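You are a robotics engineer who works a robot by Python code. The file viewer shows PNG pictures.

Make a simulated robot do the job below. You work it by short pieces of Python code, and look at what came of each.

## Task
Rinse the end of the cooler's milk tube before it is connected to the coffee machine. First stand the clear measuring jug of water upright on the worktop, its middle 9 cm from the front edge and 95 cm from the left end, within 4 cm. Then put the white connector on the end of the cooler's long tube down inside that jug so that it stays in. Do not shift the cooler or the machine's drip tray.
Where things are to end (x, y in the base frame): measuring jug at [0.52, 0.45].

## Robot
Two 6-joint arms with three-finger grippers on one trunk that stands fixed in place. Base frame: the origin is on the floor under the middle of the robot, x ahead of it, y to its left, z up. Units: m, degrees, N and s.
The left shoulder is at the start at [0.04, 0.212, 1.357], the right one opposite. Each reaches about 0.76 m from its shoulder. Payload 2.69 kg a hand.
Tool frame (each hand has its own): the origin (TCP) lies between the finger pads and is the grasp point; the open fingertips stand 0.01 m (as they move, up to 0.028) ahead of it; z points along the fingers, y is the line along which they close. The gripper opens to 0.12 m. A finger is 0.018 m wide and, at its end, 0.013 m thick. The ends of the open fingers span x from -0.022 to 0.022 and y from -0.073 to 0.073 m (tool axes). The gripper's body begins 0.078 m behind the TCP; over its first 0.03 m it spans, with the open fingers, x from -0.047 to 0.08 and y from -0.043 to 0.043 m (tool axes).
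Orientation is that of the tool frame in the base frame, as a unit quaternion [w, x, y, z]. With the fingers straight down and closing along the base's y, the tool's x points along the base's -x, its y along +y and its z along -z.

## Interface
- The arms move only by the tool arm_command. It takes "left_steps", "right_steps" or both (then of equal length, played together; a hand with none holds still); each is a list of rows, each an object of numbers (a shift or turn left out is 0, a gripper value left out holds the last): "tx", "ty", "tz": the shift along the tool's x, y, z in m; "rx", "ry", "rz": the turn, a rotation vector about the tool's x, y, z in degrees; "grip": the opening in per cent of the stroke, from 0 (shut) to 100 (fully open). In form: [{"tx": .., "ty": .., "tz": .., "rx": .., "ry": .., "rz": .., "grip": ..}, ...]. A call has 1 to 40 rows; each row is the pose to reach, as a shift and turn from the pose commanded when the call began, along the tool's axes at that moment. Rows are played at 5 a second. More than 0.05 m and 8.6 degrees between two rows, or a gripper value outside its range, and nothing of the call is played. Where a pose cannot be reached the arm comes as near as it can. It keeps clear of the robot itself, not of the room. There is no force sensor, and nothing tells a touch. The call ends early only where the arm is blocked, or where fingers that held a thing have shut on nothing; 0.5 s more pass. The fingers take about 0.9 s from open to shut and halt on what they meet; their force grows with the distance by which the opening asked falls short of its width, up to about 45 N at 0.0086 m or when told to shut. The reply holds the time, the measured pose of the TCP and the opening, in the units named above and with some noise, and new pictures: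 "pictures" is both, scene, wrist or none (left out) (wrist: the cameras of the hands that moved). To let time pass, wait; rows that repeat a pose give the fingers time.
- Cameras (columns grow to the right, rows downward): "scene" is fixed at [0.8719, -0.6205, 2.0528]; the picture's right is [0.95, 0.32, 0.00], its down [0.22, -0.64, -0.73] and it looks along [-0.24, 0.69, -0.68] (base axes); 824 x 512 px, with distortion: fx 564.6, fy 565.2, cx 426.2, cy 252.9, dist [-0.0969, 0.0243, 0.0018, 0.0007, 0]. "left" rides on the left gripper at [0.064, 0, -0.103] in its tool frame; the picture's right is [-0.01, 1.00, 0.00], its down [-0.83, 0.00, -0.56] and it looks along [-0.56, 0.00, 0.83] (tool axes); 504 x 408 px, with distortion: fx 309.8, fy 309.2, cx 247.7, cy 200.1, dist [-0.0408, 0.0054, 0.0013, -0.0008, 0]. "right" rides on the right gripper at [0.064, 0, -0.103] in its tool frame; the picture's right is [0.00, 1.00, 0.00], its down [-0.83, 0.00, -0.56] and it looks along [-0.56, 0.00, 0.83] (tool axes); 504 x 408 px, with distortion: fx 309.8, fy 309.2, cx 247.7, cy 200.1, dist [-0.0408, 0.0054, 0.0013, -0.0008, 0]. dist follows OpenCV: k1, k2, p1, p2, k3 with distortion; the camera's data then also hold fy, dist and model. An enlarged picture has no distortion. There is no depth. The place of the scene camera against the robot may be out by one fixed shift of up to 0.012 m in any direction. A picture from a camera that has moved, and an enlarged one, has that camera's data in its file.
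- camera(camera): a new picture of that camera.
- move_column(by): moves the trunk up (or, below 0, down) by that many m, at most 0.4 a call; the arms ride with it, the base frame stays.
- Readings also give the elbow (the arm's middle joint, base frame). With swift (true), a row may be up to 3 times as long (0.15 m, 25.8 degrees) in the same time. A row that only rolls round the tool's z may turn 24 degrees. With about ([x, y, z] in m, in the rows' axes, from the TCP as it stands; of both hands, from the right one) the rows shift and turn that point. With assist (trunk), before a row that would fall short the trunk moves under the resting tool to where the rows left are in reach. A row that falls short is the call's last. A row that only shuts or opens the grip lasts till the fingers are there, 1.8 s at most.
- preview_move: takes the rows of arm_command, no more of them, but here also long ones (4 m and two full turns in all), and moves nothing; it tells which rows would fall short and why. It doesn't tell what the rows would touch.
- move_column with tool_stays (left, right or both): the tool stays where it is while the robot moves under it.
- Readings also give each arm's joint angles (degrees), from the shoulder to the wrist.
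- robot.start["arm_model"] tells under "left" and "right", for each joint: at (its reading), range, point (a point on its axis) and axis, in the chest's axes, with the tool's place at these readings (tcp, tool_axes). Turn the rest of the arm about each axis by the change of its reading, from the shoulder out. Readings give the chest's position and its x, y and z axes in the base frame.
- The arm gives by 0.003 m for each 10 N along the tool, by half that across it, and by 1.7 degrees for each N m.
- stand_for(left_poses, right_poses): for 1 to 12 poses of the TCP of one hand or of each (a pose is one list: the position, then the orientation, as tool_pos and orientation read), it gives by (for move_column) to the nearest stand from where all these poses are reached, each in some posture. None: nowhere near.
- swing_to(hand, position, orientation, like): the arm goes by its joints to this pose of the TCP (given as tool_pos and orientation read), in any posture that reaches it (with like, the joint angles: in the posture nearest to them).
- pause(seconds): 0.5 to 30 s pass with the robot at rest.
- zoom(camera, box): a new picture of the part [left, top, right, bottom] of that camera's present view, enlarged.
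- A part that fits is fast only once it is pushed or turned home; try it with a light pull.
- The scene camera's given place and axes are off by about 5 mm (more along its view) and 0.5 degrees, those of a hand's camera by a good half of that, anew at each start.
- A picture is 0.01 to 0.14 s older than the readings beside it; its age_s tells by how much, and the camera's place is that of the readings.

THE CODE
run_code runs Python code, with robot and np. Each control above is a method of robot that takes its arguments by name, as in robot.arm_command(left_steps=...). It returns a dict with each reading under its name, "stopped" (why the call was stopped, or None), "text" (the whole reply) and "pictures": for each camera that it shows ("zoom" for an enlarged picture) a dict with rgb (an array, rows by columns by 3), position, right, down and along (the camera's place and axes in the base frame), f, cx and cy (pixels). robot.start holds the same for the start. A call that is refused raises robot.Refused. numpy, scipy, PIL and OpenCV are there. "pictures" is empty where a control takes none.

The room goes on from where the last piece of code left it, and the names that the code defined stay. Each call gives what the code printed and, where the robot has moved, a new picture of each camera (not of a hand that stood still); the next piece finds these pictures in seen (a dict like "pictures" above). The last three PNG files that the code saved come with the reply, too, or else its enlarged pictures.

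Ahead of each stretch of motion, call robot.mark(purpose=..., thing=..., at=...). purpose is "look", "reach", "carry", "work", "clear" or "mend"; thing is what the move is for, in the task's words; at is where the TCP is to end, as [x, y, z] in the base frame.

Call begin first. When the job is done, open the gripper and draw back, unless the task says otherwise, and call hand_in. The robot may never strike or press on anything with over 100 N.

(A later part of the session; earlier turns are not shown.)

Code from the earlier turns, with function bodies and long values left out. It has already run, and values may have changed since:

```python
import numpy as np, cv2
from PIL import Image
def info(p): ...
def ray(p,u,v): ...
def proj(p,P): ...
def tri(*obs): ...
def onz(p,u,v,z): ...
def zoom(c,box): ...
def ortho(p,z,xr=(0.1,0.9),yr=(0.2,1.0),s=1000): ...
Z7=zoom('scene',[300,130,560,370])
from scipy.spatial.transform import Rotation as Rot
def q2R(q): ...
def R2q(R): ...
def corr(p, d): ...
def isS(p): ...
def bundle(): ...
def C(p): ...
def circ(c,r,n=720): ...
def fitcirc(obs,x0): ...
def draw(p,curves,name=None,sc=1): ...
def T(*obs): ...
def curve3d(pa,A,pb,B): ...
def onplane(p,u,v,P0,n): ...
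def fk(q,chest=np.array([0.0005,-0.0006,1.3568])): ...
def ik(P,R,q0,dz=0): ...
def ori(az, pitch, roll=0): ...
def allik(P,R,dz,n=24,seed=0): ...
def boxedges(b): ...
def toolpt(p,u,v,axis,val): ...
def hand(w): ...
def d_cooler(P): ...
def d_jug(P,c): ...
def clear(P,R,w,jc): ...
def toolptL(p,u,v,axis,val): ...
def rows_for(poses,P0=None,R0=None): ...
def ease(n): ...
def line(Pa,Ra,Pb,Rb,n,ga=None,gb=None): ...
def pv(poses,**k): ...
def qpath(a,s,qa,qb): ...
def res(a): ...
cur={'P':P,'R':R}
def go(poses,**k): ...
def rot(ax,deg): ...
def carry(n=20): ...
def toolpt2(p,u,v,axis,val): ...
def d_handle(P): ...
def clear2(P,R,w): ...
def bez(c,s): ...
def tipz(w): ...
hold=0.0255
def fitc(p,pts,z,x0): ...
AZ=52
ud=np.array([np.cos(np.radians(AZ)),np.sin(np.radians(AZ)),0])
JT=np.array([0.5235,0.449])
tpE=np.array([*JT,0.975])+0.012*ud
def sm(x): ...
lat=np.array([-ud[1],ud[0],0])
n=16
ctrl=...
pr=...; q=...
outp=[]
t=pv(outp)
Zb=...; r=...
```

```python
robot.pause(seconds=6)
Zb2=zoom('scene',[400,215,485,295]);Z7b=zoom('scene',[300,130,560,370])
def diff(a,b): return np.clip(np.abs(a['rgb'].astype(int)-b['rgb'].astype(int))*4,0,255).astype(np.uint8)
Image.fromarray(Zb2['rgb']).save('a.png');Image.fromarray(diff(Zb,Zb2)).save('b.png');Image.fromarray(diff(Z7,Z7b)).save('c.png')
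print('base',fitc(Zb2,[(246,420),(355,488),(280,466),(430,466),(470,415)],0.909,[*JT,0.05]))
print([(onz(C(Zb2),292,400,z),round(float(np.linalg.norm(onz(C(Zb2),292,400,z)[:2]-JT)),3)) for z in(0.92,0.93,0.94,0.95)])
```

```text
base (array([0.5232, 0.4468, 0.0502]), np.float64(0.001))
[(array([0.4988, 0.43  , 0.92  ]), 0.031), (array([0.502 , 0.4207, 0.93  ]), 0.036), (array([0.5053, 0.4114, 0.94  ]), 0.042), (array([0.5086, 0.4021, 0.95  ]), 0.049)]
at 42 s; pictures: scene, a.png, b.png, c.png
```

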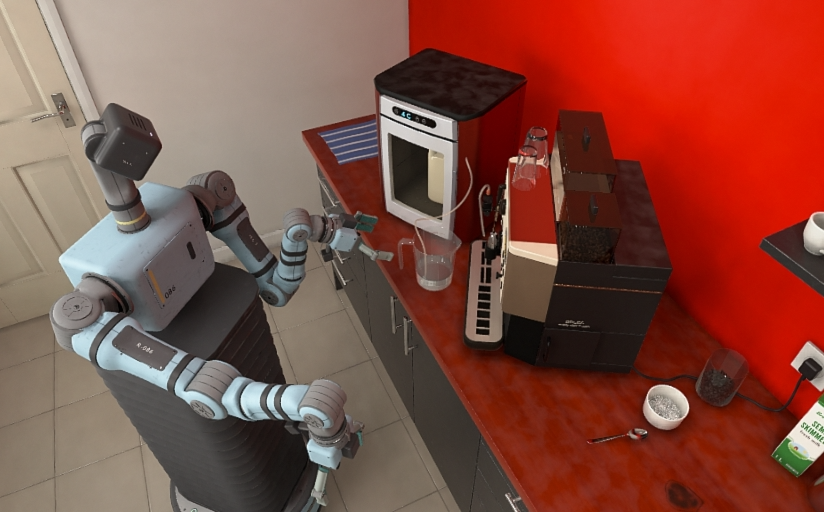

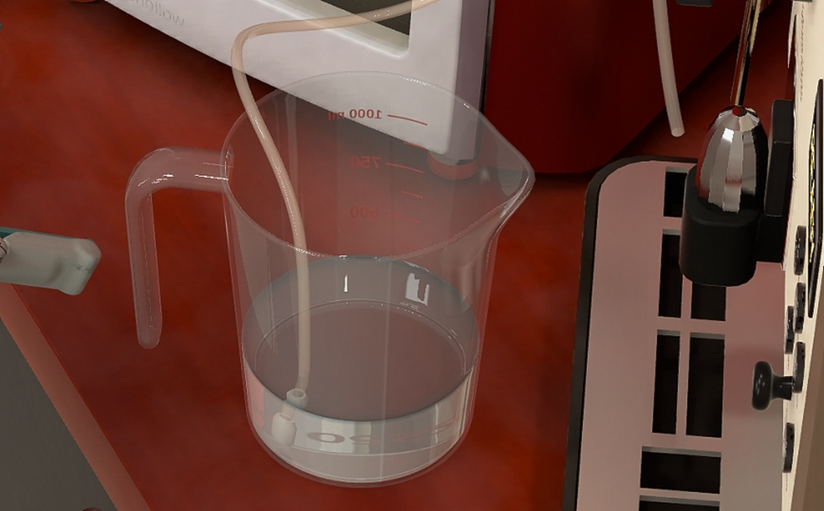

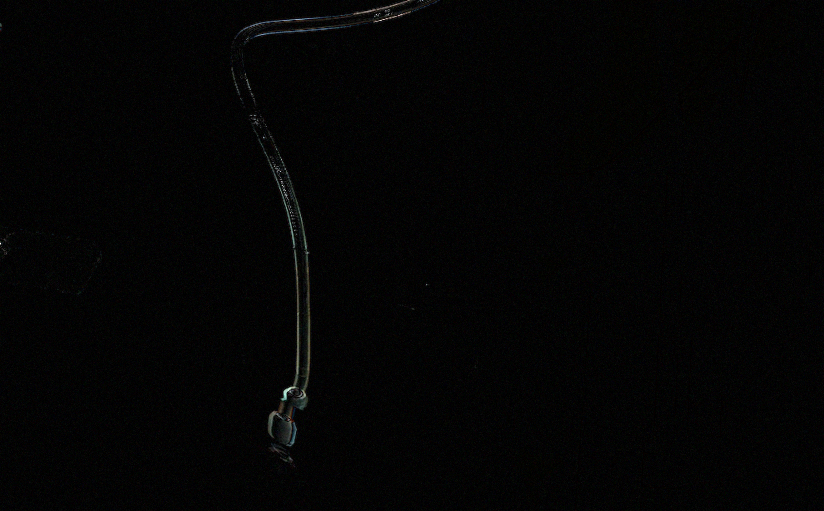

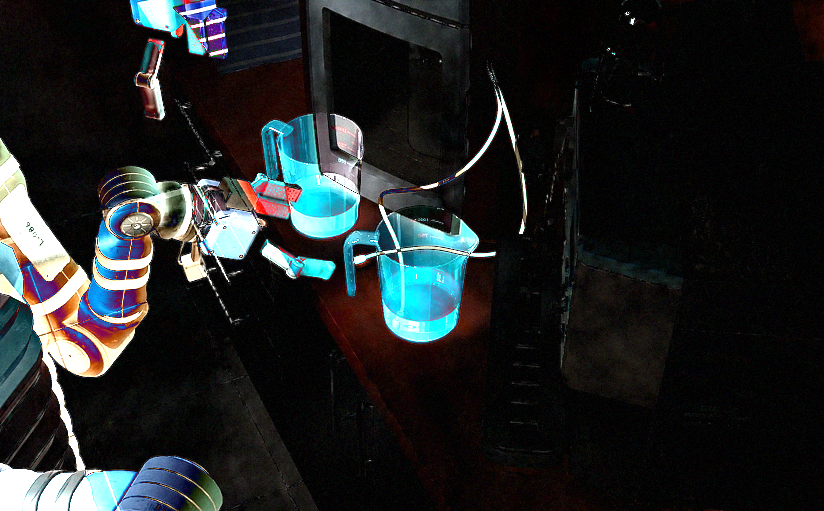

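```python
robot.pause(seconds=8)
Zb3=zoom('scene',[400,215,485,295])
Image.fromarray(Zb3['rgb']).save('a.png');Image.fromarray(diff(Zb3,Zb2)).save('b.png')
```

```text
at 50 s; pictures: scene, a.png, b.png
```

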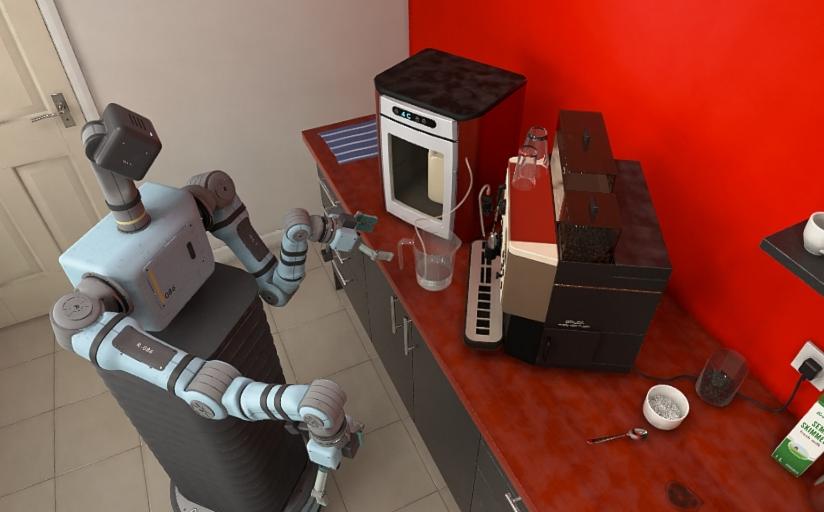

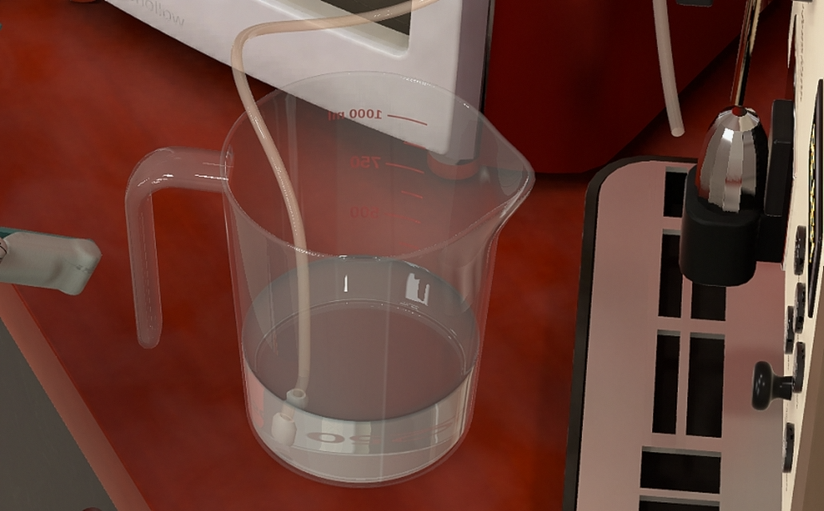

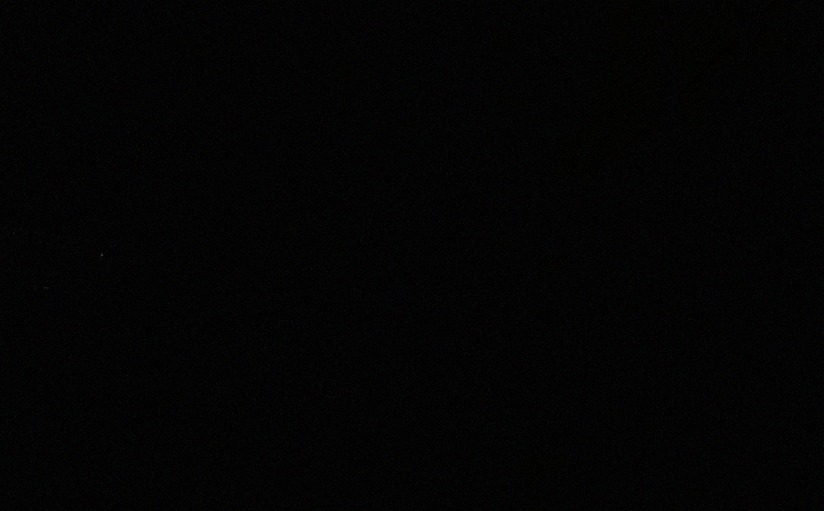

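Request:
hand_in()

```text
Handed in.
```

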